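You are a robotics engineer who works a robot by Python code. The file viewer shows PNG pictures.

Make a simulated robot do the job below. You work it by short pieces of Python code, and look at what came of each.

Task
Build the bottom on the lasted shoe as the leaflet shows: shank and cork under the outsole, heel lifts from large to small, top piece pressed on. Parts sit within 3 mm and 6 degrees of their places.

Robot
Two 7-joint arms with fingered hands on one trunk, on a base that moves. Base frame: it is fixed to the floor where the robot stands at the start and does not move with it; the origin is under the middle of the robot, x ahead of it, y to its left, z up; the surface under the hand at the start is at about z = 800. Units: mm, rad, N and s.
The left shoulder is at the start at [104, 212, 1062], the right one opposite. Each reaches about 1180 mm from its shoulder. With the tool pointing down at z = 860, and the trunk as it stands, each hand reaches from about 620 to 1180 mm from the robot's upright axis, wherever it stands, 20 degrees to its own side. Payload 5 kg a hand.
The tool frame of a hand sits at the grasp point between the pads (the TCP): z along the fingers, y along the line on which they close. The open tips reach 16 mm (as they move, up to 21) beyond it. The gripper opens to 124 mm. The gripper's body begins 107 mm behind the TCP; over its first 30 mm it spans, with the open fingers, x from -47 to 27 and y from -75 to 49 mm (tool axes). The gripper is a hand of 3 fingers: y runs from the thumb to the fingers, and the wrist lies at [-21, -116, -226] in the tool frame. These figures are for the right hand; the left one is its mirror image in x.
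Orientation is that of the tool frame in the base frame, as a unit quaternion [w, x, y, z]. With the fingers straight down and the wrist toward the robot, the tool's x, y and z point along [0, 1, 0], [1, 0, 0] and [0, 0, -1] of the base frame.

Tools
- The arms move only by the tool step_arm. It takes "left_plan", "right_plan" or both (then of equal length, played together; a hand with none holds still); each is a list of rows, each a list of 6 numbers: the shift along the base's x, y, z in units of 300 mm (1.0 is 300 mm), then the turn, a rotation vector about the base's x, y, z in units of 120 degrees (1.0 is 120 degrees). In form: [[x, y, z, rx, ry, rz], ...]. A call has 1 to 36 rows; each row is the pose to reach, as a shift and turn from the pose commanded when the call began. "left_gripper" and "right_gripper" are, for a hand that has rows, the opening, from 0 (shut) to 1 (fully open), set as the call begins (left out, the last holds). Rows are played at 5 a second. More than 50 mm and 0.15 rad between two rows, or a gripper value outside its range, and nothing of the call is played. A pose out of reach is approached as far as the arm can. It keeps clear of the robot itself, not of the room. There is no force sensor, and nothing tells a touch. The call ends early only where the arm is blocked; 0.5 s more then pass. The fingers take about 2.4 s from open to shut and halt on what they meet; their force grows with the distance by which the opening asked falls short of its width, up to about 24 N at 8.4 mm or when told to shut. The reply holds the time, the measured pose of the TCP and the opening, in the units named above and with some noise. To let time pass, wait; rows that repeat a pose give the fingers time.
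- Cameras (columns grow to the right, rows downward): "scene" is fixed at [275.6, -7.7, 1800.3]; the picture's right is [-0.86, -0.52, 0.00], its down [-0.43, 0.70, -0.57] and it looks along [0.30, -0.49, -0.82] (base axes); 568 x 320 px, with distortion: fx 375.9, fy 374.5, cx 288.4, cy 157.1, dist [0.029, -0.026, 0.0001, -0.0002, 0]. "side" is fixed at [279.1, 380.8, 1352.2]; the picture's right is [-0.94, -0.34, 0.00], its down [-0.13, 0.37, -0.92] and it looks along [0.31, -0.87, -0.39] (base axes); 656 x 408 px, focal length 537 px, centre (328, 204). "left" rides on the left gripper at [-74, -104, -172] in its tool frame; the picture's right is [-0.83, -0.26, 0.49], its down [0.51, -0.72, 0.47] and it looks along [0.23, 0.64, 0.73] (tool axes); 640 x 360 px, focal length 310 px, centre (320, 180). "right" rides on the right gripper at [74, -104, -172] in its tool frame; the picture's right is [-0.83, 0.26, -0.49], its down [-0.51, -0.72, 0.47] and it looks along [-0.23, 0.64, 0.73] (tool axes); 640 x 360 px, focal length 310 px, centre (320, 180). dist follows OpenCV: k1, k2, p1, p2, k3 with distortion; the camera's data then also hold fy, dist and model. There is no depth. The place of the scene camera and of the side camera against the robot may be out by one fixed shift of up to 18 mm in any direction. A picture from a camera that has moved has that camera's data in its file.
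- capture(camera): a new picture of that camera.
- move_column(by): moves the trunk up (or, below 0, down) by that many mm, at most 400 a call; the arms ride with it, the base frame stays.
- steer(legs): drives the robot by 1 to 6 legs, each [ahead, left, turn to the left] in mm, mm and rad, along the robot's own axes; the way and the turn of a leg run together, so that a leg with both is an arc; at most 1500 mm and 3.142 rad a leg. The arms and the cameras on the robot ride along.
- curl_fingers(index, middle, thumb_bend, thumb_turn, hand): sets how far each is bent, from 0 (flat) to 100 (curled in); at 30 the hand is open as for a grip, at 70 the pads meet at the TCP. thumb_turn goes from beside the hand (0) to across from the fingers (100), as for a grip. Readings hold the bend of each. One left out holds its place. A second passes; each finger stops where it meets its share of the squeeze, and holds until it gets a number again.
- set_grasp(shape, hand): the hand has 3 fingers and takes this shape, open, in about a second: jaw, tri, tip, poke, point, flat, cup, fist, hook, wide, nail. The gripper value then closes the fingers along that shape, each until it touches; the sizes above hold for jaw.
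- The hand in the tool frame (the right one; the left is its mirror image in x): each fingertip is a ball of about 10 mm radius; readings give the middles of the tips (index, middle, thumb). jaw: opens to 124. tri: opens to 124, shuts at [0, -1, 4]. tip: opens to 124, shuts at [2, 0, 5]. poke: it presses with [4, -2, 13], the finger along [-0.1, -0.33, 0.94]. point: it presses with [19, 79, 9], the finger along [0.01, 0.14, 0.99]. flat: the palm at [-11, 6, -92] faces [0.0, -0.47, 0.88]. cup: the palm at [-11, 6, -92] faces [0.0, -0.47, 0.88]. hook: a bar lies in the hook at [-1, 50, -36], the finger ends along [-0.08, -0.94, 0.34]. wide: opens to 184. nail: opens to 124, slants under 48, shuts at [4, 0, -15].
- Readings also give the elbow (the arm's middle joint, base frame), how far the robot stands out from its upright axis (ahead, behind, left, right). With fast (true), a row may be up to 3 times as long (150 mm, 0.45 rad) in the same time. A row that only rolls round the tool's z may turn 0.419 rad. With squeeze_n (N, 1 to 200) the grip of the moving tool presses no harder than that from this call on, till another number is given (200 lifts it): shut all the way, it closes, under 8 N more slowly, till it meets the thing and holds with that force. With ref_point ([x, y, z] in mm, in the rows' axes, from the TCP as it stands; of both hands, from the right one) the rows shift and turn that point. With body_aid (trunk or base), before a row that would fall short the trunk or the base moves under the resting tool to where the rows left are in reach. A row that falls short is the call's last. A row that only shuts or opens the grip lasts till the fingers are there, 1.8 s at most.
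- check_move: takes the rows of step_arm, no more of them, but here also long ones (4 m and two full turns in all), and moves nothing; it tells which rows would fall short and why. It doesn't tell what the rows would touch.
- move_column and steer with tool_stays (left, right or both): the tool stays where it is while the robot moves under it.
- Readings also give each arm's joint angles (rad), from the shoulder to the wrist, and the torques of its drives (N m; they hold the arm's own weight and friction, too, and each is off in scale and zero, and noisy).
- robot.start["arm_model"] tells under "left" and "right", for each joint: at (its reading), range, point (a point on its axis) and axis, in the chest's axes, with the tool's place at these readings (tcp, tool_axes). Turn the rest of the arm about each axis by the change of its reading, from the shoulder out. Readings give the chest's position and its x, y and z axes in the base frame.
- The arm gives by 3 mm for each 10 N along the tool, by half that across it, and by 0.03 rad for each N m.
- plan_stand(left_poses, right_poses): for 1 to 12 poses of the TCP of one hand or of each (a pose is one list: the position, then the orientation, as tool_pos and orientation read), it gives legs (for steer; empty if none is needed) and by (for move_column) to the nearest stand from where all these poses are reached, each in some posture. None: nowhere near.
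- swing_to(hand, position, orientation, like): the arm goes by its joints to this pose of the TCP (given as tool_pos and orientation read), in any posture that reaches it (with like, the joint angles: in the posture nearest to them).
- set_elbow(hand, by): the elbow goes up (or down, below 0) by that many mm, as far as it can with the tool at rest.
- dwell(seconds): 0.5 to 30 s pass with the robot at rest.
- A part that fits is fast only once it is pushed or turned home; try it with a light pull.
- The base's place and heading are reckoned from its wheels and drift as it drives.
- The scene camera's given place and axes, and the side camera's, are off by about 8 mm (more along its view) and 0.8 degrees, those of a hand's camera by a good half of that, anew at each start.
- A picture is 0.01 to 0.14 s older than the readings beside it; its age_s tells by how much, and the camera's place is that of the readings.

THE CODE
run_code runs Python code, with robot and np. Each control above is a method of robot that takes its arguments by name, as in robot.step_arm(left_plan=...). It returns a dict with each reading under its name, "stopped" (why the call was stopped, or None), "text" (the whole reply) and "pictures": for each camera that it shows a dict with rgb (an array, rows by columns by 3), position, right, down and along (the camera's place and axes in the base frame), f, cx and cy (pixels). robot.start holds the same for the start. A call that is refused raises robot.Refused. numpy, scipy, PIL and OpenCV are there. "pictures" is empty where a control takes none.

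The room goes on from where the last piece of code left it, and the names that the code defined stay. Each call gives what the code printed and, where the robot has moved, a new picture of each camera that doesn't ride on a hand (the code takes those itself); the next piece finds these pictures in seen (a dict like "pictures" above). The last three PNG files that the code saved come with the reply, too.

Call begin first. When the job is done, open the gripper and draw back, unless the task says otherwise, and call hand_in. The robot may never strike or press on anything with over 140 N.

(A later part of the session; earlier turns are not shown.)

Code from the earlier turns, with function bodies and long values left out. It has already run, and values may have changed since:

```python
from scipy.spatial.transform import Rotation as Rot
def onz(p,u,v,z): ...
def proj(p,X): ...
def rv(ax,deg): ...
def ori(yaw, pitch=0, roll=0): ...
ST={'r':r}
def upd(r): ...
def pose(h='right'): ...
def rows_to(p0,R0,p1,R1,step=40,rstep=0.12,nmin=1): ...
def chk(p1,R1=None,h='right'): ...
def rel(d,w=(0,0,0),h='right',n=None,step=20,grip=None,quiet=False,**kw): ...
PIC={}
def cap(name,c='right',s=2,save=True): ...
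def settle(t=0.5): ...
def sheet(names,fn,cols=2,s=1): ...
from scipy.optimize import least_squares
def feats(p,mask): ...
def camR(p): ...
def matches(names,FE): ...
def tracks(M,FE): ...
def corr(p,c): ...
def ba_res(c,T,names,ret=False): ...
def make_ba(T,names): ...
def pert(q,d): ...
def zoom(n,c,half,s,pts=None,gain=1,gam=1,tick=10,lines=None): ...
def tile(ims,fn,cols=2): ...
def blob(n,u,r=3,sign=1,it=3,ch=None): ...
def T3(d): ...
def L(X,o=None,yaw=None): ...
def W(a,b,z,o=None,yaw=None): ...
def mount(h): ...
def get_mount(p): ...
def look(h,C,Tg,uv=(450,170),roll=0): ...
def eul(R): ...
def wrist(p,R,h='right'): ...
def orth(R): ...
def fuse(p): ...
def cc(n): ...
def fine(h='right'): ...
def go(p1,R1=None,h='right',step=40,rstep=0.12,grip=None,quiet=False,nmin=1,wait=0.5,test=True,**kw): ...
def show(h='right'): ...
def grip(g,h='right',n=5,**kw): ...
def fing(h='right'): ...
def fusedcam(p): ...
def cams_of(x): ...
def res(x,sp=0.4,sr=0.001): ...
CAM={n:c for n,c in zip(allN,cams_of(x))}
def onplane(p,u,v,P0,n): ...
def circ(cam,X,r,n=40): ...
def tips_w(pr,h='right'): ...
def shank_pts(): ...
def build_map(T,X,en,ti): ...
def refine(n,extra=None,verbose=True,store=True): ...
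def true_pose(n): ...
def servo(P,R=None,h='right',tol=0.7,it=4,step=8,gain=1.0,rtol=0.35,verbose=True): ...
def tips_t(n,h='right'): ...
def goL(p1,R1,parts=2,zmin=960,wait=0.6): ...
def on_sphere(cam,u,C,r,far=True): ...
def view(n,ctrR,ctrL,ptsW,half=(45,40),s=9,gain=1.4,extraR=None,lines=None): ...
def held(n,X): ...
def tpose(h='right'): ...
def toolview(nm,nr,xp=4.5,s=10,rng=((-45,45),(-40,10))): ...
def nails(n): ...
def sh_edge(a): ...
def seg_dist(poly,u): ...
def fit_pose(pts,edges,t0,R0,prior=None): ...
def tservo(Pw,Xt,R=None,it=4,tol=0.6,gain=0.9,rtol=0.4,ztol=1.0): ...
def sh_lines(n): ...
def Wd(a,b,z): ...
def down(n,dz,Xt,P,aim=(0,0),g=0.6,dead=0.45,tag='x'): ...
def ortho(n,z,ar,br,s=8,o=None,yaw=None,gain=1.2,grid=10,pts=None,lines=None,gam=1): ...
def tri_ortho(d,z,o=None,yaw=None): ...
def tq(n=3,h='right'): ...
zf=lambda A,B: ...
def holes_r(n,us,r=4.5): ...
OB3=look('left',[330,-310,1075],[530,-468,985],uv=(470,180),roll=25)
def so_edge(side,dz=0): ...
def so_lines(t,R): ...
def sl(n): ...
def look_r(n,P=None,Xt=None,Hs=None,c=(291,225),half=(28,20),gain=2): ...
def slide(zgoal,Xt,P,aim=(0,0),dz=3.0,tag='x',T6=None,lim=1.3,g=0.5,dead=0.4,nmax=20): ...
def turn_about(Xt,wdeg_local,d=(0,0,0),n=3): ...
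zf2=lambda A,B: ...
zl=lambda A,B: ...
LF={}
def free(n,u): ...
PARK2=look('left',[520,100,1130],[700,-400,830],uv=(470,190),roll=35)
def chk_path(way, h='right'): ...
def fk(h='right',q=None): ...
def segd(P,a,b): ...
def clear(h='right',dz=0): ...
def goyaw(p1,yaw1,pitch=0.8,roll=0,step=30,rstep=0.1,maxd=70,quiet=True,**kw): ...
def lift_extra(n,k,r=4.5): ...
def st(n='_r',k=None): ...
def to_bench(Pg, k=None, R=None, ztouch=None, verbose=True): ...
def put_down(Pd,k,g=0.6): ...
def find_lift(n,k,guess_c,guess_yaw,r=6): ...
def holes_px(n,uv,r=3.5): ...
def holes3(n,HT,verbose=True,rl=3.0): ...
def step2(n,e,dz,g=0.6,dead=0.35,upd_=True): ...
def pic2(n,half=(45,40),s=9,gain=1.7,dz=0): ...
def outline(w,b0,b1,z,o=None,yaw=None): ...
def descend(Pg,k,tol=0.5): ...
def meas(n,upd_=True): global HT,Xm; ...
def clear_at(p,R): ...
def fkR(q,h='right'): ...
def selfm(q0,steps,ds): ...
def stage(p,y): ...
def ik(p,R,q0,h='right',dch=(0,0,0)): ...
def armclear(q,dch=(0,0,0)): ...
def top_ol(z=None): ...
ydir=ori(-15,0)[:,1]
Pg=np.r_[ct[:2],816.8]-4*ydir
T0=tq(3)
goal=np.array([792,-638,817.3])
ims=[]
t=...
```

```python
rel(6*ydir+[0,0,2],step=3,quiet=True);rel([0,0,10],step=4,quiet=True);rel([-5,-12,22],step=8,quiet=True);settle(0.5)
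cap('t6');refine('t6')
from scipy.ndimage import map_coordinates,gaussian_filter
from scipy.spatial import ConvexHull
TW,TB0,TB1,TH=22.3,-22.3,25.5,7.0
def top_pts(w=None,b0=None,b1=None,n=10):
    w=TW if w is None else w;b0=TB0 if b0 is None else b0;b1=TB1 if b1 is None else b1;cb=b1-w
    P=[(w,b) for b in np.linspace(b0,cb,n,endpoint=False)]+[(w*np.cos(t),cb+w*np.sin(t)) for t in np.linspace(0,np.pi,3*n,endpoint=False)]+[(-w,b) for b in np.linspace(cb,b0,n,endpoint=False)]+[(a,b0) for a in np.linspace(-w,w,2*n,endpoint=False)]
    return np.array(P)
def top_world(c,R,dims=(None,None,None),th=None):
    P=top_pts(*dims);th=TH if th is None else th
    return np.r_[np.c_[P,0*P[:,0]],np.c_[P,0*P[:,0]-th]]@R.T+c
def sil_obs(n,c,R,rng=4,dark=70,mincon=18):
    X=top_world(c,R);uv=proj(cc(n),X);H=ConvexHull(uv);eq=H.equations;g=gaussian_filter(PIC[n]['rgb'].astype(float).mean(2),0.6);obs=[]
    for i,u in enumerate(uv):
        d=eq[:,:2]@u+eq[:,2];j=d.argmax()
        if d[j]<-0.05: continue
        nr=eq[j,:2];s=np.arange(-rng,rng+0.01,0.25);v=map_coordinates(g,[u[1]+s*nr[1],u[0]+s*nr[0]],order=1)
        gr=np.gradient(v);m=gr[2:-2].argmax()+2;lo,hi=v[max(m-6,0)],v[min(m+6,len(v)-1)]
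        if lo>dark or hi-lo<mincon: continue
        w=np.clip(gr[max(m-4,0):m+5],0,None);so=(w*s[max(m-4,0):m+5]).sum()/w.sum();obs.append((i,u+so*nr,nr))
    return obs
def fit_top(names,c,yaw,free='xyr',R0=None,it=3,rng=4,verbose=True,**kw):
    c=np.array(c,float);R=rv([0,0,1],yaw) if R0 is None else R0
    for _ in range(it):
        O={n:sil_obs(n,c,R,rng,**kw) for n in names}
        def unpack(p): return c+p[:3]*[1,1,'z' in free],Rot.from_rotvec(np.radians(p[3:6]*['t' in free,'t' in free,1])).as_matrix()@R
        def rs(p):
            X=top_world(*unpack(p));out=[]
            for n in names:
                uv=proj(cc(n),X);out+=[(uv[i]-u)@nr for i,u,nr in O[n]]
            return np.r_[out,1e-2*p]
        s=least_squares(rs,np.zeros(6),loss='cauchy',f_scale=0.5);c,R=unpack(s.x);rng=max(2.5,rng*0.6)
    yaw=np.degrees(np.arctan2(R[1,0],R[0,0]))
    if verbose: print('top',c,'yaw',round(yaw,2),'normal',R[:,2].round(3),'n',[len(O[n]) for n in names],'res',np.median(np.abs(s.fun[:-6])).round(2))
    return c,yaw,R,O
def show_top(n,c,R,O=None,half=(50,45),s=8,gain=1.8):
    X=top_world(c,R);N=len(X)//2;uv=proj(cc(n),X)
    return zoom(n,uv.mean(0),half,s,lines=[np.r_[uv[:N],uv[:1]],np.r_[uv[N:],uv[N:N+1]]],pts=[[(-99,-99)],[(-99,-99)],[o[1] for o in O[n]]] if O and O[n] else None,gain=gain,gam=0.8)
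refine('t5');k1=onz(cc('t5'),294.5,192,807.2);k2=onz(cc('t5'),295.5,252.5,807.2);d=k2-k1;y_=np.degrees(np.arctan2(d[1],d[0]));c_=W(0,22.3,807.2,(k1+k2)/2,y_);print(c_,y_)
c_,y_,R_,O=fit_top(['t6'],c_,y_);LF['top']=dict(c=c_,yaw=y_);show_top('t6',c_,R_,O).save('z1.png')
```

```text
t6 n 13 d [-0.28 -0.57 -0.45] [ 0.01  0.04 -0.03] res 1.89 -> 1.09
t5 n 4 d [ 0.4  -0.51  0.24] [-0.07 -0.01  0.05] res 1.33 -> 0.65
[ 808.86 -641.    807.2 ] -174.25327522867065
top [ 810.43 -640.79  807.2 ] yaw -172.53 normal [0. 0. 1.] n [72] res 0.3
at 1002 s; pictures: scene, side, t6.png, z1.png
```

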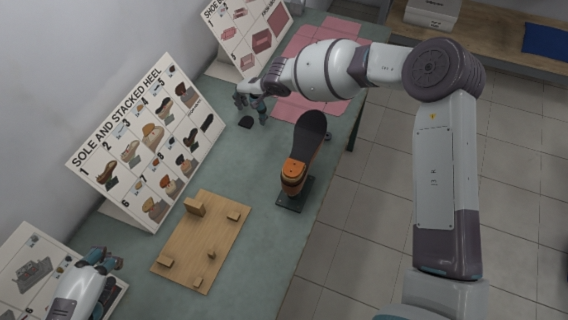

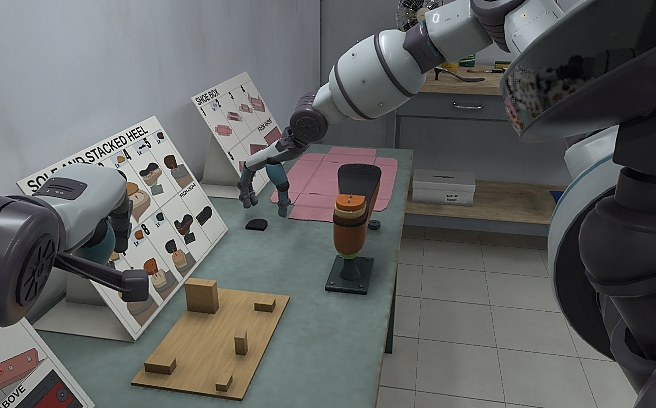

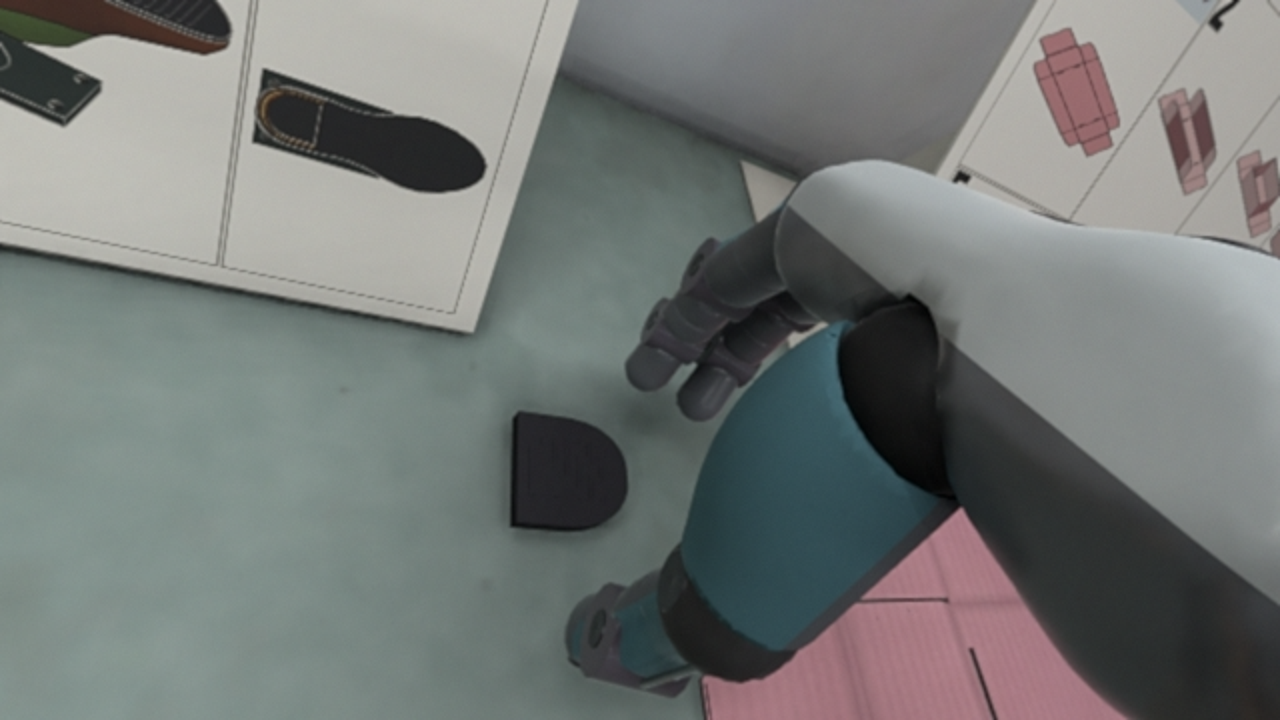

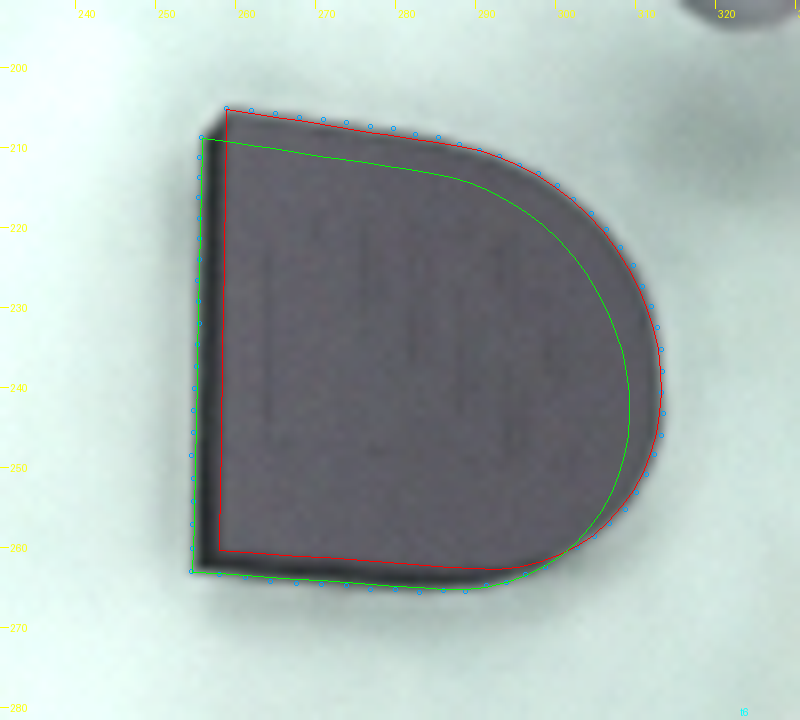

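```python
TW,TB0,TB1=22.5,-22.5,25.7
T=LF['top'];hy=T['yaw']+180;Pg=W(-1.0,-7,816.0,T['c'],T['yaw']);print(Pg,hy,clear_at(Pg,ori(hy,1)))
grip(0.50,n=2)
goyaw(Pg+[0,0,34],hy,pitch=1.0,step=10);print(clear(dz=-34),ST['r']['right_elbow'])
rel([0,0,-10],step=4,quiet=True);settle(0.5)
cap('u0',save=False);refine('u0',verbose=False);c_,y_,R_,O=fit_top(['u0'],T['c'],T['yaw']);LF['top']=T=dict(c=c_,yaw=y_)
Pg=W(-1.0,-7,816.0,T['c'],T['yaw']);t,R=true_pose('u0');print(eul(R));rel(Pg+[0,0,12]-t,[0,0,y_+180-eul(R)[0]],step=4,quiet=True);settle(0.5)
descend(Pg+[0,0,0.3],None,tol=0.4)
cap('u1');refine('u1',verbose=False);c_,y_,R_,O=fit_top(['u1'],T['c'],T['yaw']);print([L(x,c_,y_) for x in tips_t('u1')]);print(clear())
```

```text
[ 810.51 -633.72  816.  ] 7.473438157684853 {'wrist': (61, 'last'), 'hand': (45, 'leaflet'), 'cam': (75, 'last')}
{'upper': (260, 'last'), 'fore': (23, 'last'), 'wrist': (60, 'last'), 'hand': (44, 'leaflet'), 'cam': (76, 'last')} [274.8, -643.2, 1211.8]
top [ 811.15 -640.71  807.2 ] yaw -172.44 normal [0. 0. 1.] n [51] res 0.15
[7.19 0.11 1.01]
  [-0.16  0.71  5.19] [-3.03  0.54  1.57  0.12]
  [ 0.48 -0.83  1.32] [-3.32  0.52  1.58  0.09]
  [ 0.72 -1.34  1.43] [-4.2   0.47  1.44  0.19]
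  [-1.04  0.37  1.42] [-2.82  0.64  1.46  0.25]
  [-0.59 -0.77  0.07] [-3.38  0.53  1.52  0.14]
top [ 810.49 -641.64  807.2 ] yaw -172.39 normal [0. 0. 1.] n [45] res 0.14
[array([-41.74, -19.45, 811.08]), array([-41.01,   5.15, 811.61]), array([ 40.45,  -7.81, 812.29])]
{'upper': (245, 'last'), 'fore': (22, 'last'), 'wrist': (62, 'last'), 'hand': (45, 'leaflet'), 'cam': (75, 'last')}
at 1016 s; pictures: scene, side, u1.png
```

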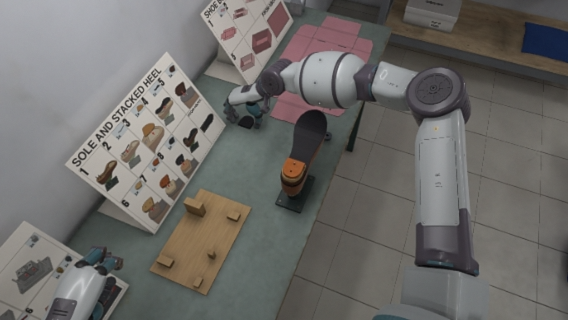

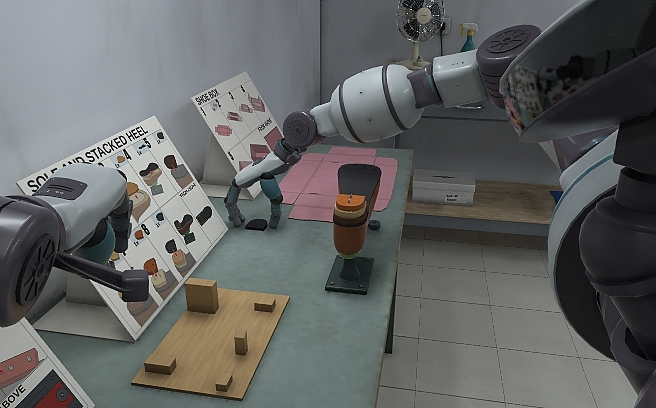

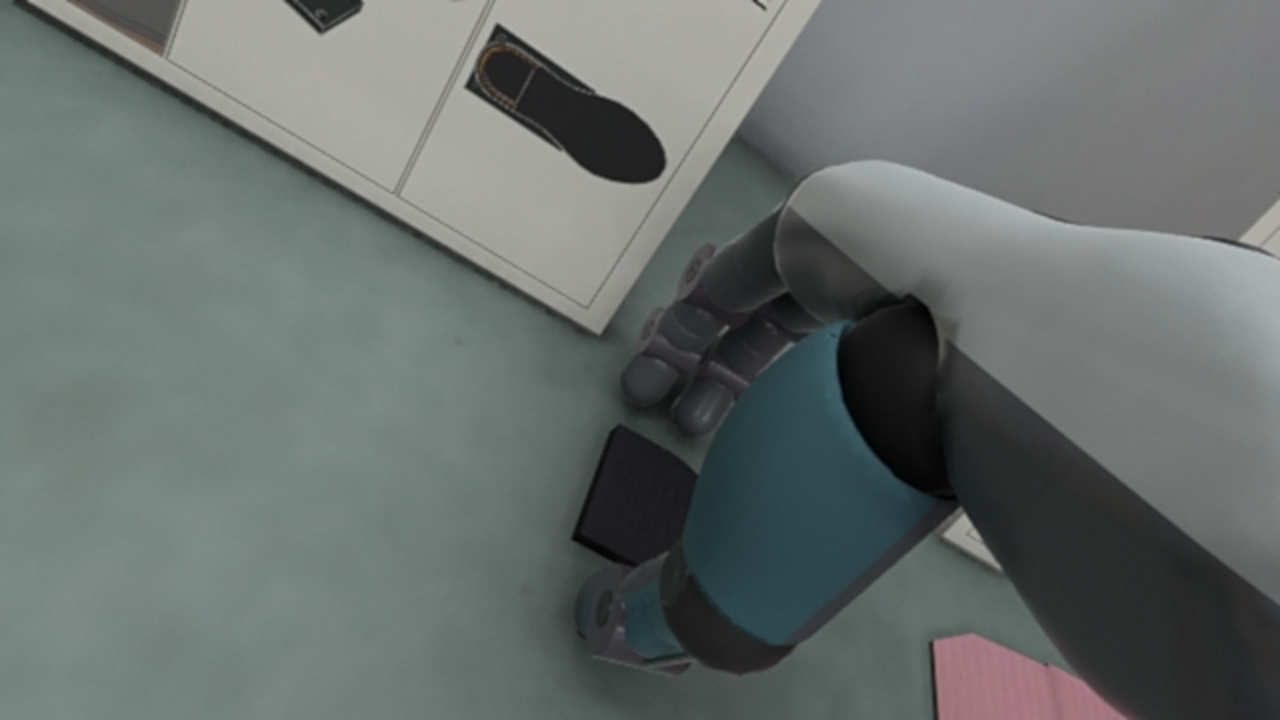

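```python
T0=tq(2);grip(0.0,n=10,squeeze_n=3);settle(1.0);fing()
cap('u2',save=False);refine('u2',verbose=False);c_,y_,R_,O=fit_top(['u2'],c_,y_);print([L(x,c_,y_) for x in tips_t('u2')],(tq(2)-T0)[[4,5]])
t2,R2=true_pose('u2');zg=t2[2];Ct=(c_-t2)@R2;Rt_=R2.T@R_;print(Ct,zg)
def track(n='_t',verbose=False):
    cap(n,save=False);CAM.pop(n,None);t,R=true_pose(n);c,y,Rr,O=fit_top([n],t+R@Ct,0,R0=R@Rt_,verbose=False,rng=3.5)
    return (c-t)@R-Ct,np.degrees(Rot.from_matrix(Rr@(R@Rt_).T).as_rotvec()[2]).round(2),len(O[n]),ST['r']['right_opening'],t[2].round(1)
print(track())
rel([0,0,6],step=2,quiet=True);settle(0.5)
for i in range(3): print(track());settle(2)
cap('u3');fing()
```

```text
open 37.5 bend [60.0, 60.0, 56.0, 100.0] tips [[13.0, 26.2, 4.6], [-12.0, 24.9, 4.7], [-0.4, -34.1, 4.0]]
top [ 810.38 -640.99  807.2 ] yaw -173.34 normal [0. 0. 1.] n [21] res 0.06
[array([-26.79, -20.75, 812.53]), array([-25.95,   4.27, 812.35]), array([ 33.25,  -6.23, 812.18])] [-0.15 -0.2 ]
[-7.26 -1.05  9.47] 816.6998535352877
(array([0.02, 0.04, 0.  ]), np.float64(0.2), 21, 37.5, np.float64(817.4))
(array([1.02, 0.41, 0.01]), np.float64(-1.27), 18, 30.3, np.float64(822.2))
(array([ 1.11, -2.56, -0.04]), np.float64(-1.33), 19, 27.7, np.float64(822.2))
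(array([ 1.09, -2.36, -0.04]), np.float64(-1.41), 20, 27.7, np.float64(822.2))
open 27.7 bend [63.0, 63.0, 59.0, 100.0] tips [[11.8, 20.1, 5.4], [-11.9, 19.5, 4.5], [-0.3, -27.0, 2.8]]
at 1028 s; pictures: scene, side, u3.png
```

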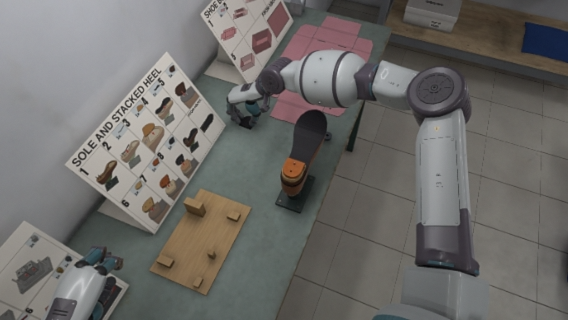

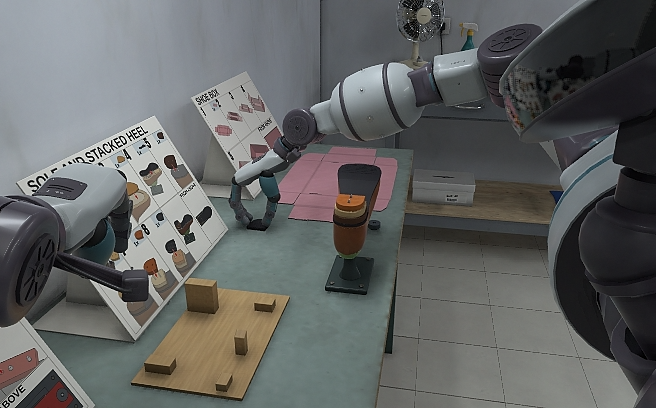

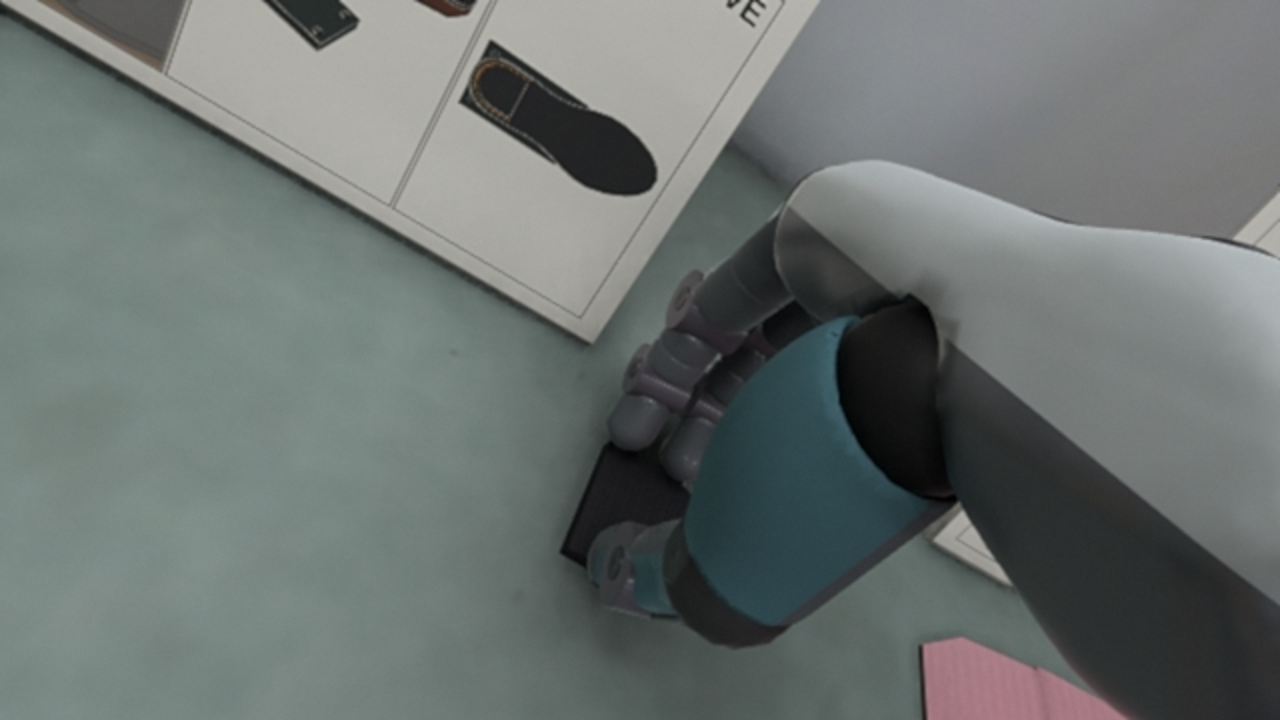

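```python
grip(0.50,n=6,squeeze_n=200);settle(0.5);rel([0,0,10],step=4,quiet=True);rel([0,-12,30],step=10,quiet=True);settle(0.5)
cap('u4',save=False);refine('u4',verbose=False);c_,y_,R_,O=fit_top(['u4'],c_,y_,rng=5);LF['top']=T=dict(c=c_,yaw=y_)
ims=[show_top('u4',c_,R_,O,half=(70,70),s=4)]
rel([-10,0,25],step=10,quiet=True)
upd(robot.set_grasp(shape='nail',hand='right'));fing()
for g_ in (0.55,0.48,0.44,0.41,0.385,0.35,0.3):
    grip(g_,n=5);settle(0.5);print(g_,end=' ');fing();cap('nl%d'%(g_*1000),save=False)
    if g_ in (0.55,0.44,0.385): ims.append(zoom('nl%d'%(g_*1000),(330,235),(70,70),4,gain=1.6))
tile(ims,'z1.png',4)
```

```text
top [ 807.53 -641.25  807.2 ] yaw -174.49 normal [0. 0. 1.] n [61] res 0.12
open 119.8 bend [30.0, 91.0, 20.0, 97.0] tips [[1.4, 71.6, 3.6], [-12.4, -4.2, -51.9], [0.5, -71.7, 1.9]]
0.55 open 69.3 bend [49.0, 93.0, 50.0, 100.0] tips [[-0.1, 43.5, 1.8], [-12.8, -4.0, -56.2], [-3.5, -43.6, 1.2]]
0.48 open 59.3 bend [55.0, 93.0, 44.0, 100.0] tips [[1.3, 38.9, -6.1], [-12.8, -4.0, -56.2], [1.6, -39.3, -7.2]]
0.44 open 54.6 bend [58.0, 93.0, 43.0, 100.0] tips [[2.7, 36.8, -9.1], [-12.8, -4.0, -56.2], [1.0, -38.0, -10.6]]
0.41 open 50.5 bend [61.0, 93.0, 43.0, 100.0] tips [[3.3, 35.1, -12.0], [-12.8, -3.6, -56.1], [2.3, -36.2, -13.6]]
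0.385 open 48.3 bend [64.0, 93.0, 44.0, 100.0] tips [[2.7, 34.2, -13.2], [-13.6, -4.1, -55.7], [2.0, -35.6, -16.8]]
0.35 open 42.7 bend [66.0, 93.0, 48.0, 100.0] tips [[3.4, 30.5, -13.9], [-12.9, -3.8, -57.4], [2.8, -31.6, -17.1]]
0.3 open 36.8 bend [70.0, 93.0, 50.0, 100.0] tips [[3.8, 27.8, -14.5], [-12.9, -3.8, -57.4], [3.0, -30.5, -16.3]]
at 1049 s; pictures: scene, side
```

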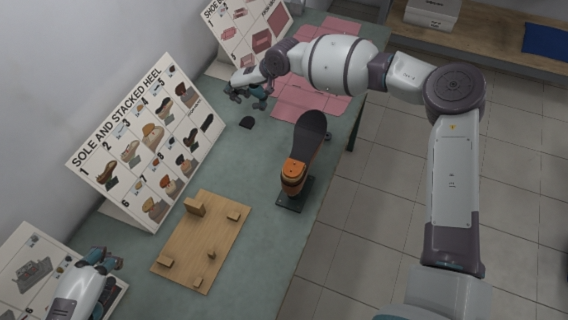

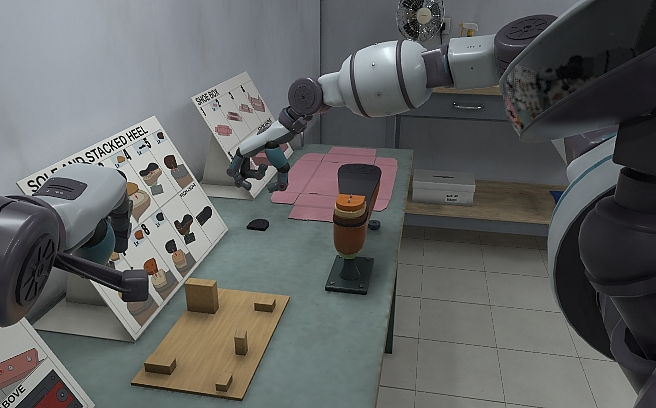

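```python
grip(0.385,n=3)
go([790,-640,1040],ori(7,1),step=30,quiet=True)
goyaw([575,-480,1040],50,pitch=0.0);show();print(clear())
goL(*OB3,parts=3)
OBM=look('left',(335,-318,1040),(575,-480,1045),uv=(470,170),roll=30);print(OBM[0]);goL(*OBM,parts=1)
ims=[]
for g_ in (0.44,0.41,0.385,0.33):
    grip(g_,n=5);settle(0.5);n='nv%d'%(g_*1000);cap(n,save=False);cap(n+'l','left',save=False);refine(n,verbose=False);refine(n+'l',verbose=False);print(g_,end=' ');fing()
    t,R=true_pose(n);gr=[proj(cc(n+'l'),[t+R@[3,y0,z0] for y0,z0 in l]) for l in ([(-45,0),(45,0)],[(-22.5,-12),(-22.5,2)],[(22.5,-12),(22.5,2)])]
    ims.append(zoom(n+'l',proj(cc(n+'l'),t+R@[0,0,-12]),(65,45),7,gain=2.0,gam=0.8,lines=gr,pts=[proj(cc(n+'l'),tips_t(n)[[0,2]])]))
tile(ims,'z1.png',2)
```

```text
right t 1055.3 pos [ 574.46 -479.9  1039.72] yaw,roll,pitch [49.96 -0.22 -0.17] open 48.4 q [ 0.66  1.51  0.42  1.93  1.97 -1.44 -0.46] elb [132.1, -688.3, 1074.5]
{'upper': (322, 'last'), 'fore': (176, 'last'), 'wrist': (186, 'last'), 'hand': (116, 'last'), 'cam': (223, 'last')}
left t 1059.2 pos [ 531.36 -338.49 1013.89] yaw,roll,pitch [-28.23  -2.4   42.19] open 11.9 q [ 2.08 -0.03 -1.45  2.21  0.13 -1.76  1.47] elb [574.7, 159.9, 1027.0]
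[ 547.68 -333.91 1047.9 ]
left t 1060.9 pos [ 549.26 -336.9  1046.73] yaw,roll,pitch [-24.84  -1.06  61.27] open 11.9 q [ 2.11 -0.04 -1.6   2.2  -0.25 -1.8   1.52] elb [572.7, 160.0, 1039.4]
0.44 open 54.4 bend [58.0, 93.0, 42.0, 100.0] tips [[2.3, 37.3, -9.5], [-12.9, -3.8, -57.4], [1.8, -38.5, -11.6]]
0.41 open 50.6 bend [61.0, 93.0, 44.0, 100.0] tips [[2.7, 36.2, -11.4], [-12.4, -4.8, -56.8], [2.8, -35.7, -14.3]]
0.385 open 47.6 bend [64.0, 93.0, 45.0, 100.0] tips [[2.7, 33.2, -13.3], [-13.7, -3.8, -56.5], [2.7, -33.7, -15.9]]
0.33 open 40.4 bend [67.0, 93.0, 49.0, 100.0] tips [[3.8, 30.7, -13.7], [-13.7, -3.8, -56.5], [2.9, -32.0, -15.7]]
at 1068 s; pictures: scene, side, z1.png
```

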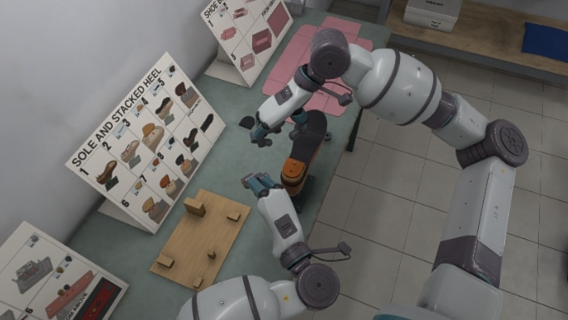

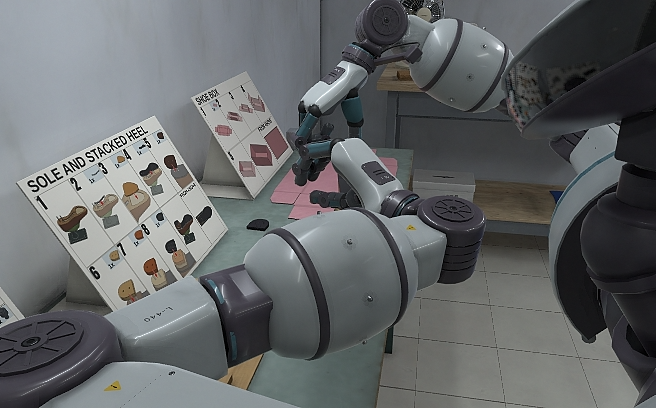

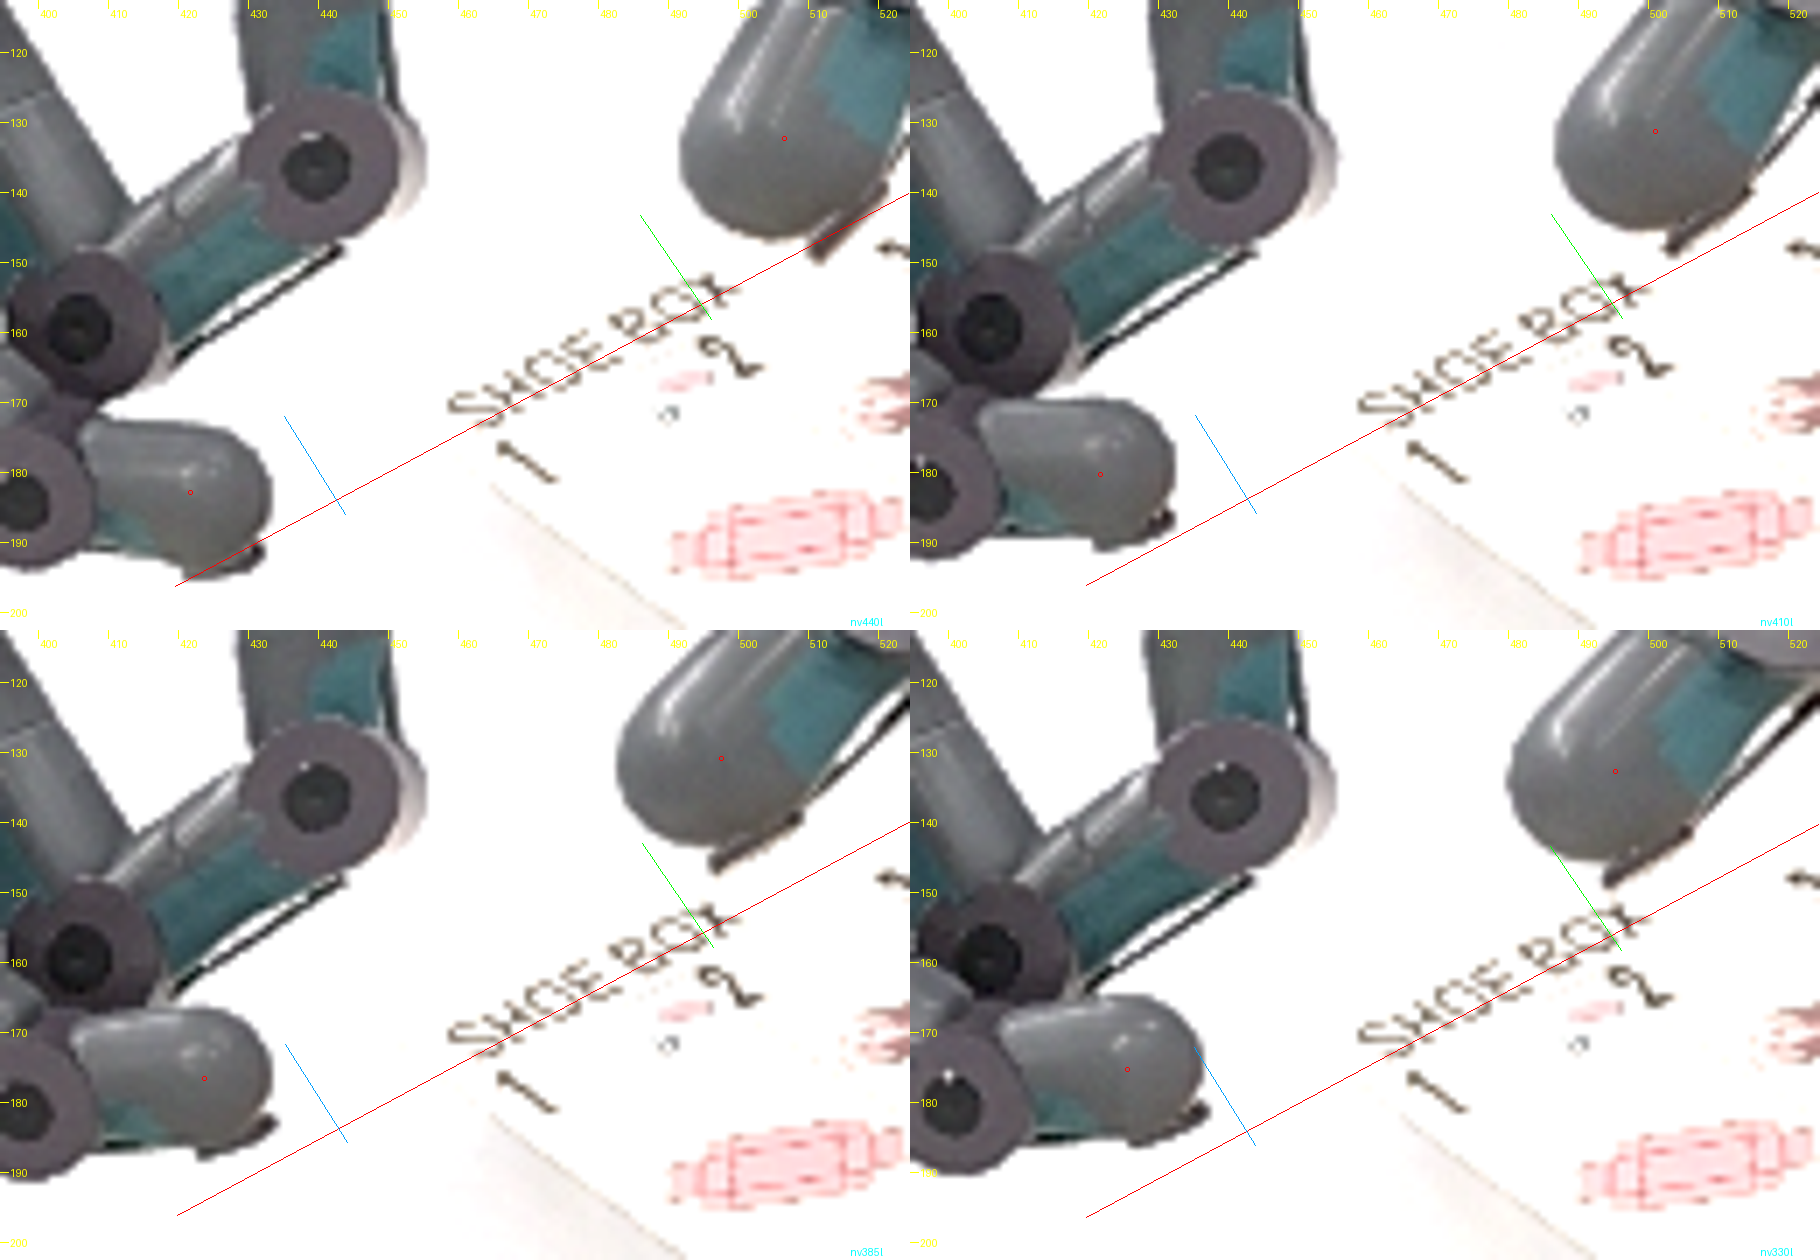

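```python
goL(*OB3,parts=1);goL(*PARK2,parts=3)
upd(robot.set_grasp(shape='tri',hand='right'));grip(0.47,n=6);fing()
goyaw([680,-480,1070],0,pitch=1.0);show()
goyaw([770,-490,1070],-50,pitch=1.0);show()
for i in range(3):
    if ST['r']['right_elbow'][2]>1280:break
    upd(robot.set_elbow(hand='right',by=70));settle(0.5);show()
```

```text
left t 1070.1 pos [ 530.82 -336.25 1012.  ] yaw,roll,pitch [-27.91  -2.7   41.87] open 11.9 q [ 2.09 -0.03 -1.46  2.21  0.14 -1.76  1.5 ] elb [571.2, 160.3, 1034.6]
left t 1074.0 pos [ 674.21  -30.83 1056.23] yaw,roll,pitch [-65.51   7.57  34.58] open 11.9 q [ 2.42  0.94 -1.61  2.16  1.42 -0.38  0.21] elb [400.0, 574.9, 1151.1]
open 58.4 bend [51.0, 51.0, 50.0, 100.0] tips [[11.6, 39.5, 5.7], [-12.2, 39.1, 4.7], [0.4, -39.5, 2.8]]
right t 1080.4 pos [ 678.55 -479.69 1070.46] yaw,roll,pitch [ 0.11 -0.15  0.97] open 58.4 q [ 0.52  1.88  0.35  1.94  1.62 -1.08  0.52] elb [150.2, -662.4, 1237.6]
right t 1083.1 pos [ 771.04 -487.83 1069.59] yaw,roll,pitch [-50.05   0.24   0.94] open 58.4 q [ 0.21  2.31  0.38  1.75  1.53 -1.2   1.49] elb [266.5, -556.6, 1379.4]
at 1083 s; pictures: scene, side
```

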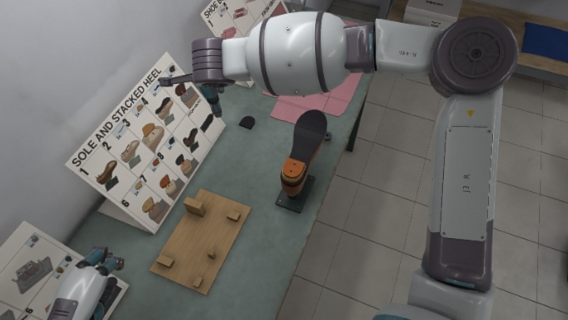

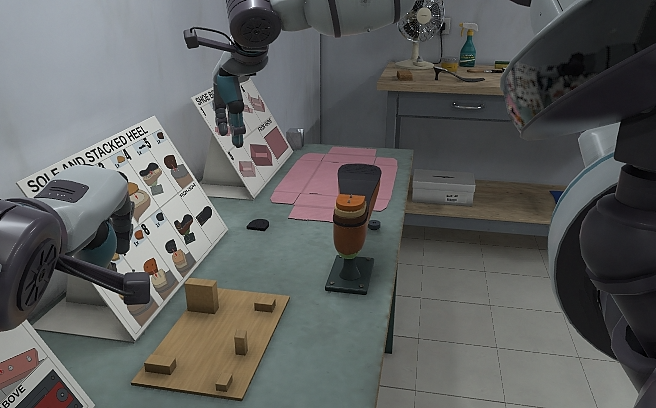

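```python
T=LF['top'];hy=T['yaw']+180;PIT=2.1;Pg=W(-1.0,-7,816.0,T['c'],T['yaw'])
goyaw([790,-620,950],-10,pitch=PIT);goyaw(Pg+[0,0,40],hy,pitch=PIT,step=15);print(clear(dz=-40),ST['r']['right_elbow'])
if clear(dz=-40)['fore'][0]<30: upd(robot.set_elbow(hand='right',by=50));settle(0.5);print(clear(dz=-40))
rel([0,0,-14],step=4,quiet=True);settle(0.5)
cap('u5',save=False);refine('u5',verbose=False);c_,y_,R_,O=fit_top(['u5'],T['c'],T['yaw']);LF['top']=T=dict(c=c_,yaw=y_)
Pg=W(-1.0,-7,816.0,T['c'],T['yaw']);t,R=true_pose('u5');print(eul(R));rel(Pg+[0,0,12]-t,np.degrees(Rot.from_matrix(ori(y_+180,PIT)@R.T).as_rotvec()),step=4,quiet=True);settle(0.5)
descend(Pg+[0,0,1.5],None,tol=0.4)
T0=tq(4)
for i in range(5):
    rel([0,0,-0.9],quiet=True);settle(0.5);dT=tq(3)-T0;t,R=st();print(i,t-Pg,fine()[0][2],eul(R),dT[[1,3,4,5,6]]);fing()
    if np.hypot(dT[4],dT[5])>0.45:break
cap('u6');refine('u6',verbose=False);c_,y_,R_,O=fit_top(['u6'],T['c'],T['yaw']);print([L(x,c_,y_) for x in tips_t('u6')])
```

```text
{'upper': (258, 'last'), 'fore': (16, 'last'), 'wrist': (53, 'last'), 'hand': (47, 'leaflet'), 'cam': (70, 'last')} [259.3, -651.4, 1187.3]
{'upper': (277, 'last'), 'fore': (25, 'last'), 'wrist': (52, 'last'), 'hand': (46, 'leaflet'), 'cam': (71, 'last')}
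top [ 807.96 -641.23  807.2 ] yaw -174.44 normal [0. 0. 1.] n [49] res 0.09
[5.57 0.07 2.06]
  [-0.19 -0.07  2.47] [-4.21  0.51  1.52  0.19]
  [-0.37  0.22  0.03] [-4.78  0.3   1.73  0.16]
0 [-0.01  0.32  1.37] 817.8873821982635 [5.53 0.05 2.06] [0.24 0.13 0.08 0.05 0.02]
open 58.4 bend [51.0, 51.0, 50.0, 100.0] tips [[11.6, 39.5, 5.7], [-12.2, 39.1, 4.7], [0.4, -39.5, 2.8]]
1 [0.02 0.97 0.68] 816.9062692765513 [5.47 0.07 1.91] [-0.29  0.92 -0.01 -0.33 -0.11]
open 58.9 bend [51.0, 51.0, 50.0, 100.0] tips [[11.6, 39.5, 5.7], [-12.2, 39.1, 4.7], [0.0, -39.8, 2.7]]
2 [-0.6   0.13  0.86] 817.3378316606845 [5.36 0.12 1.87] [-1.23  1.83 -0.04 -0.48  0.05]
open 58.5 bend [51.0, 51.0, 52.0, 100.0] tips [[11.6, 39.5, 5.7], [-12.2, 39.1, 4.7], [0.3, -39.9, 4.2]]
top [ 807.52 -641.1   807.2 ] yaw -174.56 normal [0. 0. 1.] n [42] res 0.12
[array([-41.34, -19.44, 813.  ]), array([-40.88,   4.36, 813.93]), array([ 38.08,  -8.21, 811.82])]
at 1103 s; pictures: scene, side, u6.png
```

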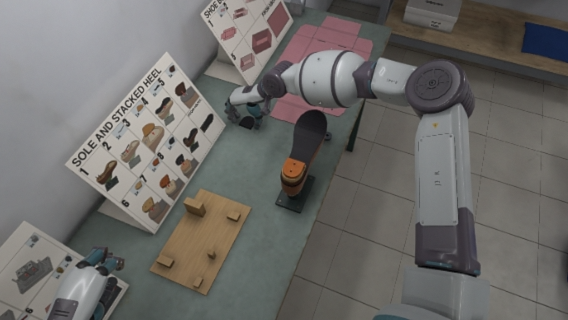

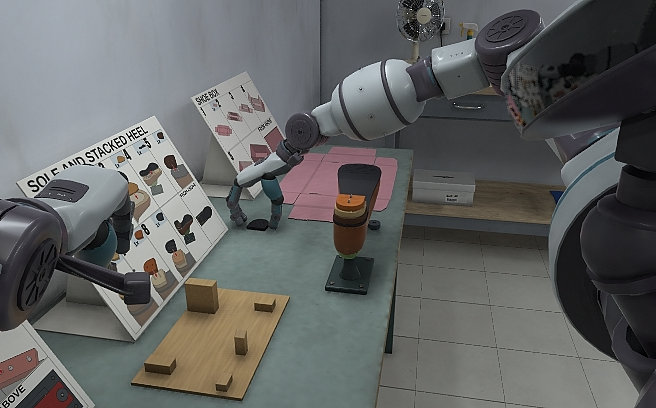

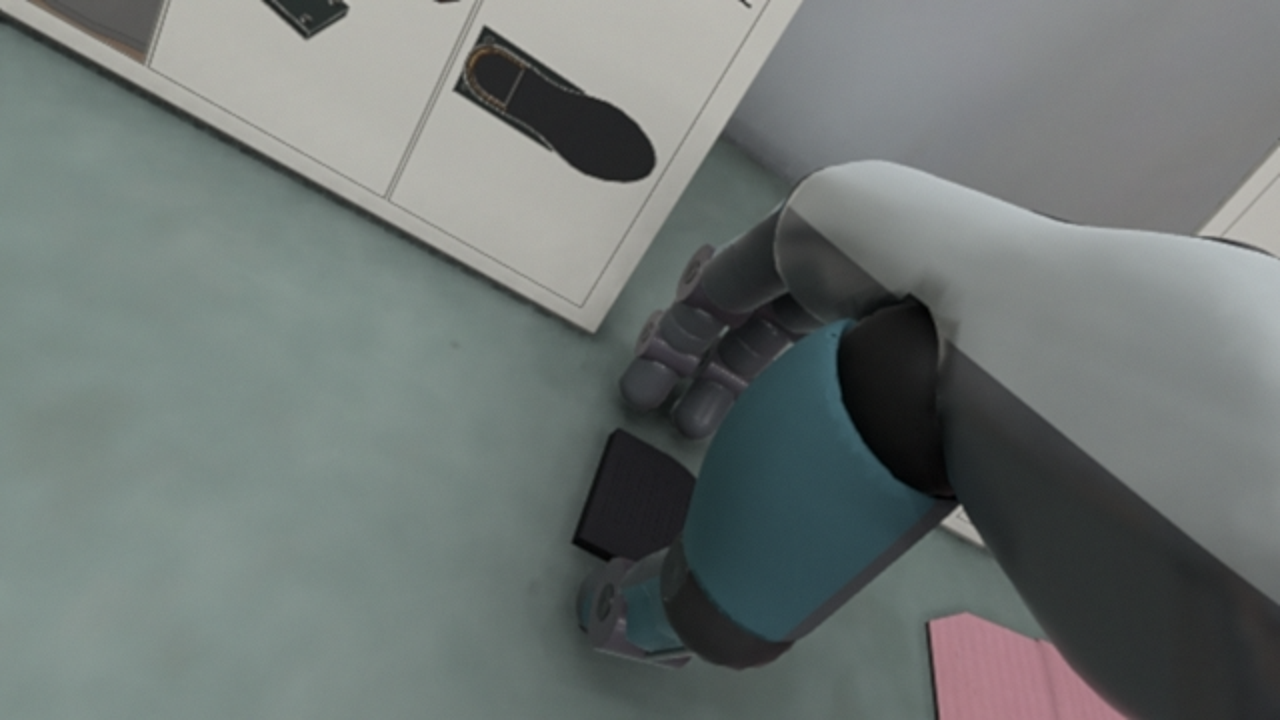

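```python
rel([0,0,6],step=3,quiet=True);settle(0.5);t,R=st();PIT=-0.1
rel([0,0,0],np.degrees(Rot.from_matrix(ori(y_+180,PIT)@R.T).as_rotvec()),n=2,quiet=True);grip(0.43,n=3);settle(0.5)
Pg=W(-1.0,-7,815.5,c_,y_);descend(Pg+[0,0,1.8],None,tol=0.4)
T0=tq(4)
for i in range(6):
    t,R=st();d=Pg-t;c=0.5*np.where(np.abs(d[:2])>0.8,d[:2],0)
    rel([c[0],c[1],-0.9],quiet=True);settle(0.5);dT=tq(3)-T0;t,R=st();print(i,t-Pg,fine()[0][2].round(1),eul(R),dT[[1,3,4,5,6]],tips_t('_r')[:,2])
    if np.hypot(dT[4],dT[5])>0.4:break
cap('u6');refine('u6',verbose=False);c_,y_,R_,O=fit_top(['u6'],c_,y_);print([L(x,c_,y_) for x in tips_t('u6')]);fing()
```

```text
[-0.45  1.23  3.8 ] [-3.77  0.43  1.5   0.3 ]
  [-0.66 -1.44  3.18] [-3.39  0.42  1.54  0.04]
  [-0.44 -1.15  1.21] [-3.69  0.47  1.54  0.07]
  [ 0.82  0.53 -1.02] [-4.8   0.51  1.45  0.14]
0 [-0.14  0.21  0.03] 816.1 [ 5.47 -0.26  0.03] [-0.47  0.4   0.16 -0.27 -0.15] [810.4  810.3  812.51]
1 [0.47 1.47 0.9 ] 816.7 [ 5.5  -0.23 -0.05] [-0.26  0.93  0.13 -0.34 -0.02] [811.23 811.12 812.83]
2 [1.74 2.56 1.83] 816.5 [ 5.5  -0.19  0.09] [-1.31  1.25 -0.12 -0.65 -0.1 ] [812.34 812.13 813.87]
top [ 808.36 -640.83  807.2 ] yaw -174.63 normal [0. 0. 1.] n [36] res 0.12
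[array([-36.22, -20.84, 811.66]), array([-38.26,   3.36, 811.45]), array([ 35.96,  -8.91, 813.25])]
open 53.0 bend [53.0, 53.0, 53.0, 100.0] tips [[12.3, 35.0, 5.0], [-11.9, 37.0, 5.3], [0.5, -37.2, 3.4]]
at 1120 s; pictures: scene, side, u6.png
```

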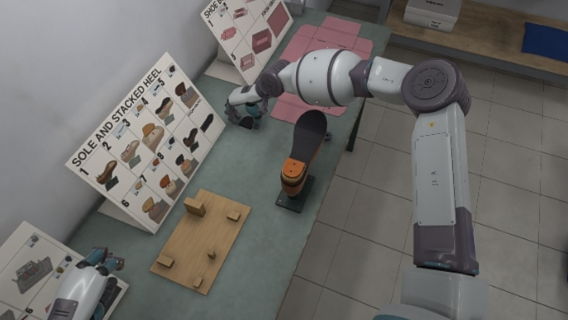

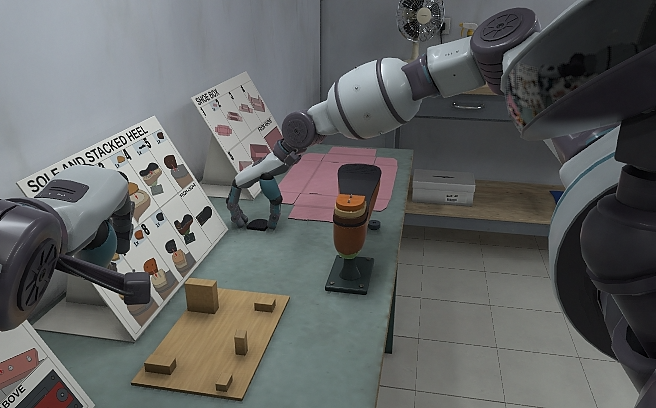

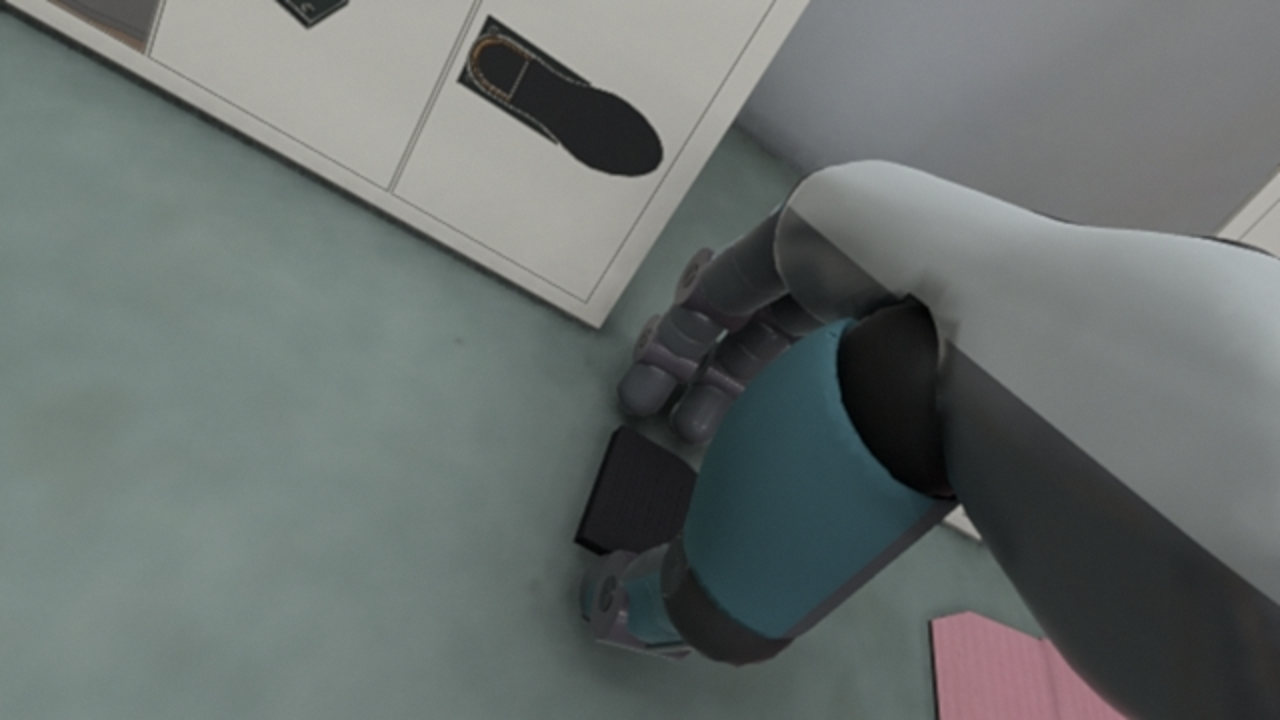

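```python
bd=np.array([-np.sin(np.radians(y_)),np.cos(np.radians(y_)),0])
rel(1.6*bd+[0,0,2.8],quiet=True);settle(0.5);print(fine()[0],(tq(2)-T0)[[4,5]])
rel([0,0,-1.2],quiet=True);settle(0.5);print(fine()[0],(tq(2)-T0)[[4,5]])
grip(0.0,n=8,squeeze_n=3);settle(1.0);fing();print(fine()[0],(tq(2)-T0)[[4,5]])
for i in range(2):
    rel([0,0,-1.0],quiet=True);settle(0.5);print(fine()[0],(tq(2)-T0)[[4,5]],ST['r']['right_opening'])
grip(0.0,n=3,squeeze_n=5);settle(1.0);fing()
cap('u7',save=False);refine('u7',verbose=False);c_,y_,R_,O=fit_top(['u7'],c_,y_);print([L(x,c_,y_) for x in tips_t('u7')])
CAM.pop('u7');t2,R2=true_pose('u7');c7,y7,R7,O=fit_top(['u7'],c_,y_);zg=t2[2];Ct=(c7-t2)@R2;Rt_=R2.T@R7;print(Ct,zg)
for i in range(4): rel([0,0,2.2],quiet=True);settle(0.5);print(track())
settle(3);print(track());cap('u8');fing()
```

```text
[ 807.89 -635.56  817.19] [0.04 0.05]
[ 808.23 -635.4   816.9 ] [ 0.05 -0.6 ]
open 40.0 bend [58.0, 58.0, 56.0, 100.0] tips [[12.8, 28.2, 4.6], [-12.8, 29.2, 4.5], [-0.1, -32.1, 2.9]]
[ 807.93 -635.29  817.25] [-0.17 -0.3 ]
[ 808.04 -635.42  817.21] [-0.12 -0.27] 40.0
[ 808.12 -635.27  816.61] [-0.1  -0.95] 40.0
open 41.0 bend [58.0, 58.0, 55.0, 100.0] tips [[11.1, 28.2, 5.1], [-12.1, 28.4, 4.9], [-0.1, -32.1, 2.9]]
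top [ 806.89 -641.86  807.2 ] yaw -173.42 normal [0. 0. 1.] n [27] res 0.06
[array([-30.14, -16.67, 810.38]), array([-29.88,   6.53, 810.67]), array([ 30.38,  -6.69, 812.39])]
top [ 807.69 -641.57  807.2 ] yaw -173.4 normal [0. 0. 1.] n [26] res 0.05
[-6.47 -1.13  9.2 ] 816.3784083578742
(array([0.2 , 0.29, 0.  ]), np.float64(0.04), 26, 40.4, np.float64(816.6))
(array([ 0.93, -1.32, -0.01]), np.float64(-0.55), 30, 39.6, np.float64(818.0))
(array([ 1.46,  0.38, -0.01]), np.float64(-0.45), 20, 30.5, np.float64(821.6))
(array([ 1.78, -3.17, -0.01]), np.float64(-0.65), 29, 30.4, np.float64(821.8))
(array([ 1.77, -3.53, -0.01]), np.float64(-0.59), 31, 30.4, np.float64(821.8))
open 30.4 bend [63.0, 61.0, 60.0, 100.0] tips [[12.4, 21.4, 3.6], [-11.7, 25.6, 3.9], [0.7, -23.4, 2.7]]
at 1139 s; pictures: scene, side, u8.png
```

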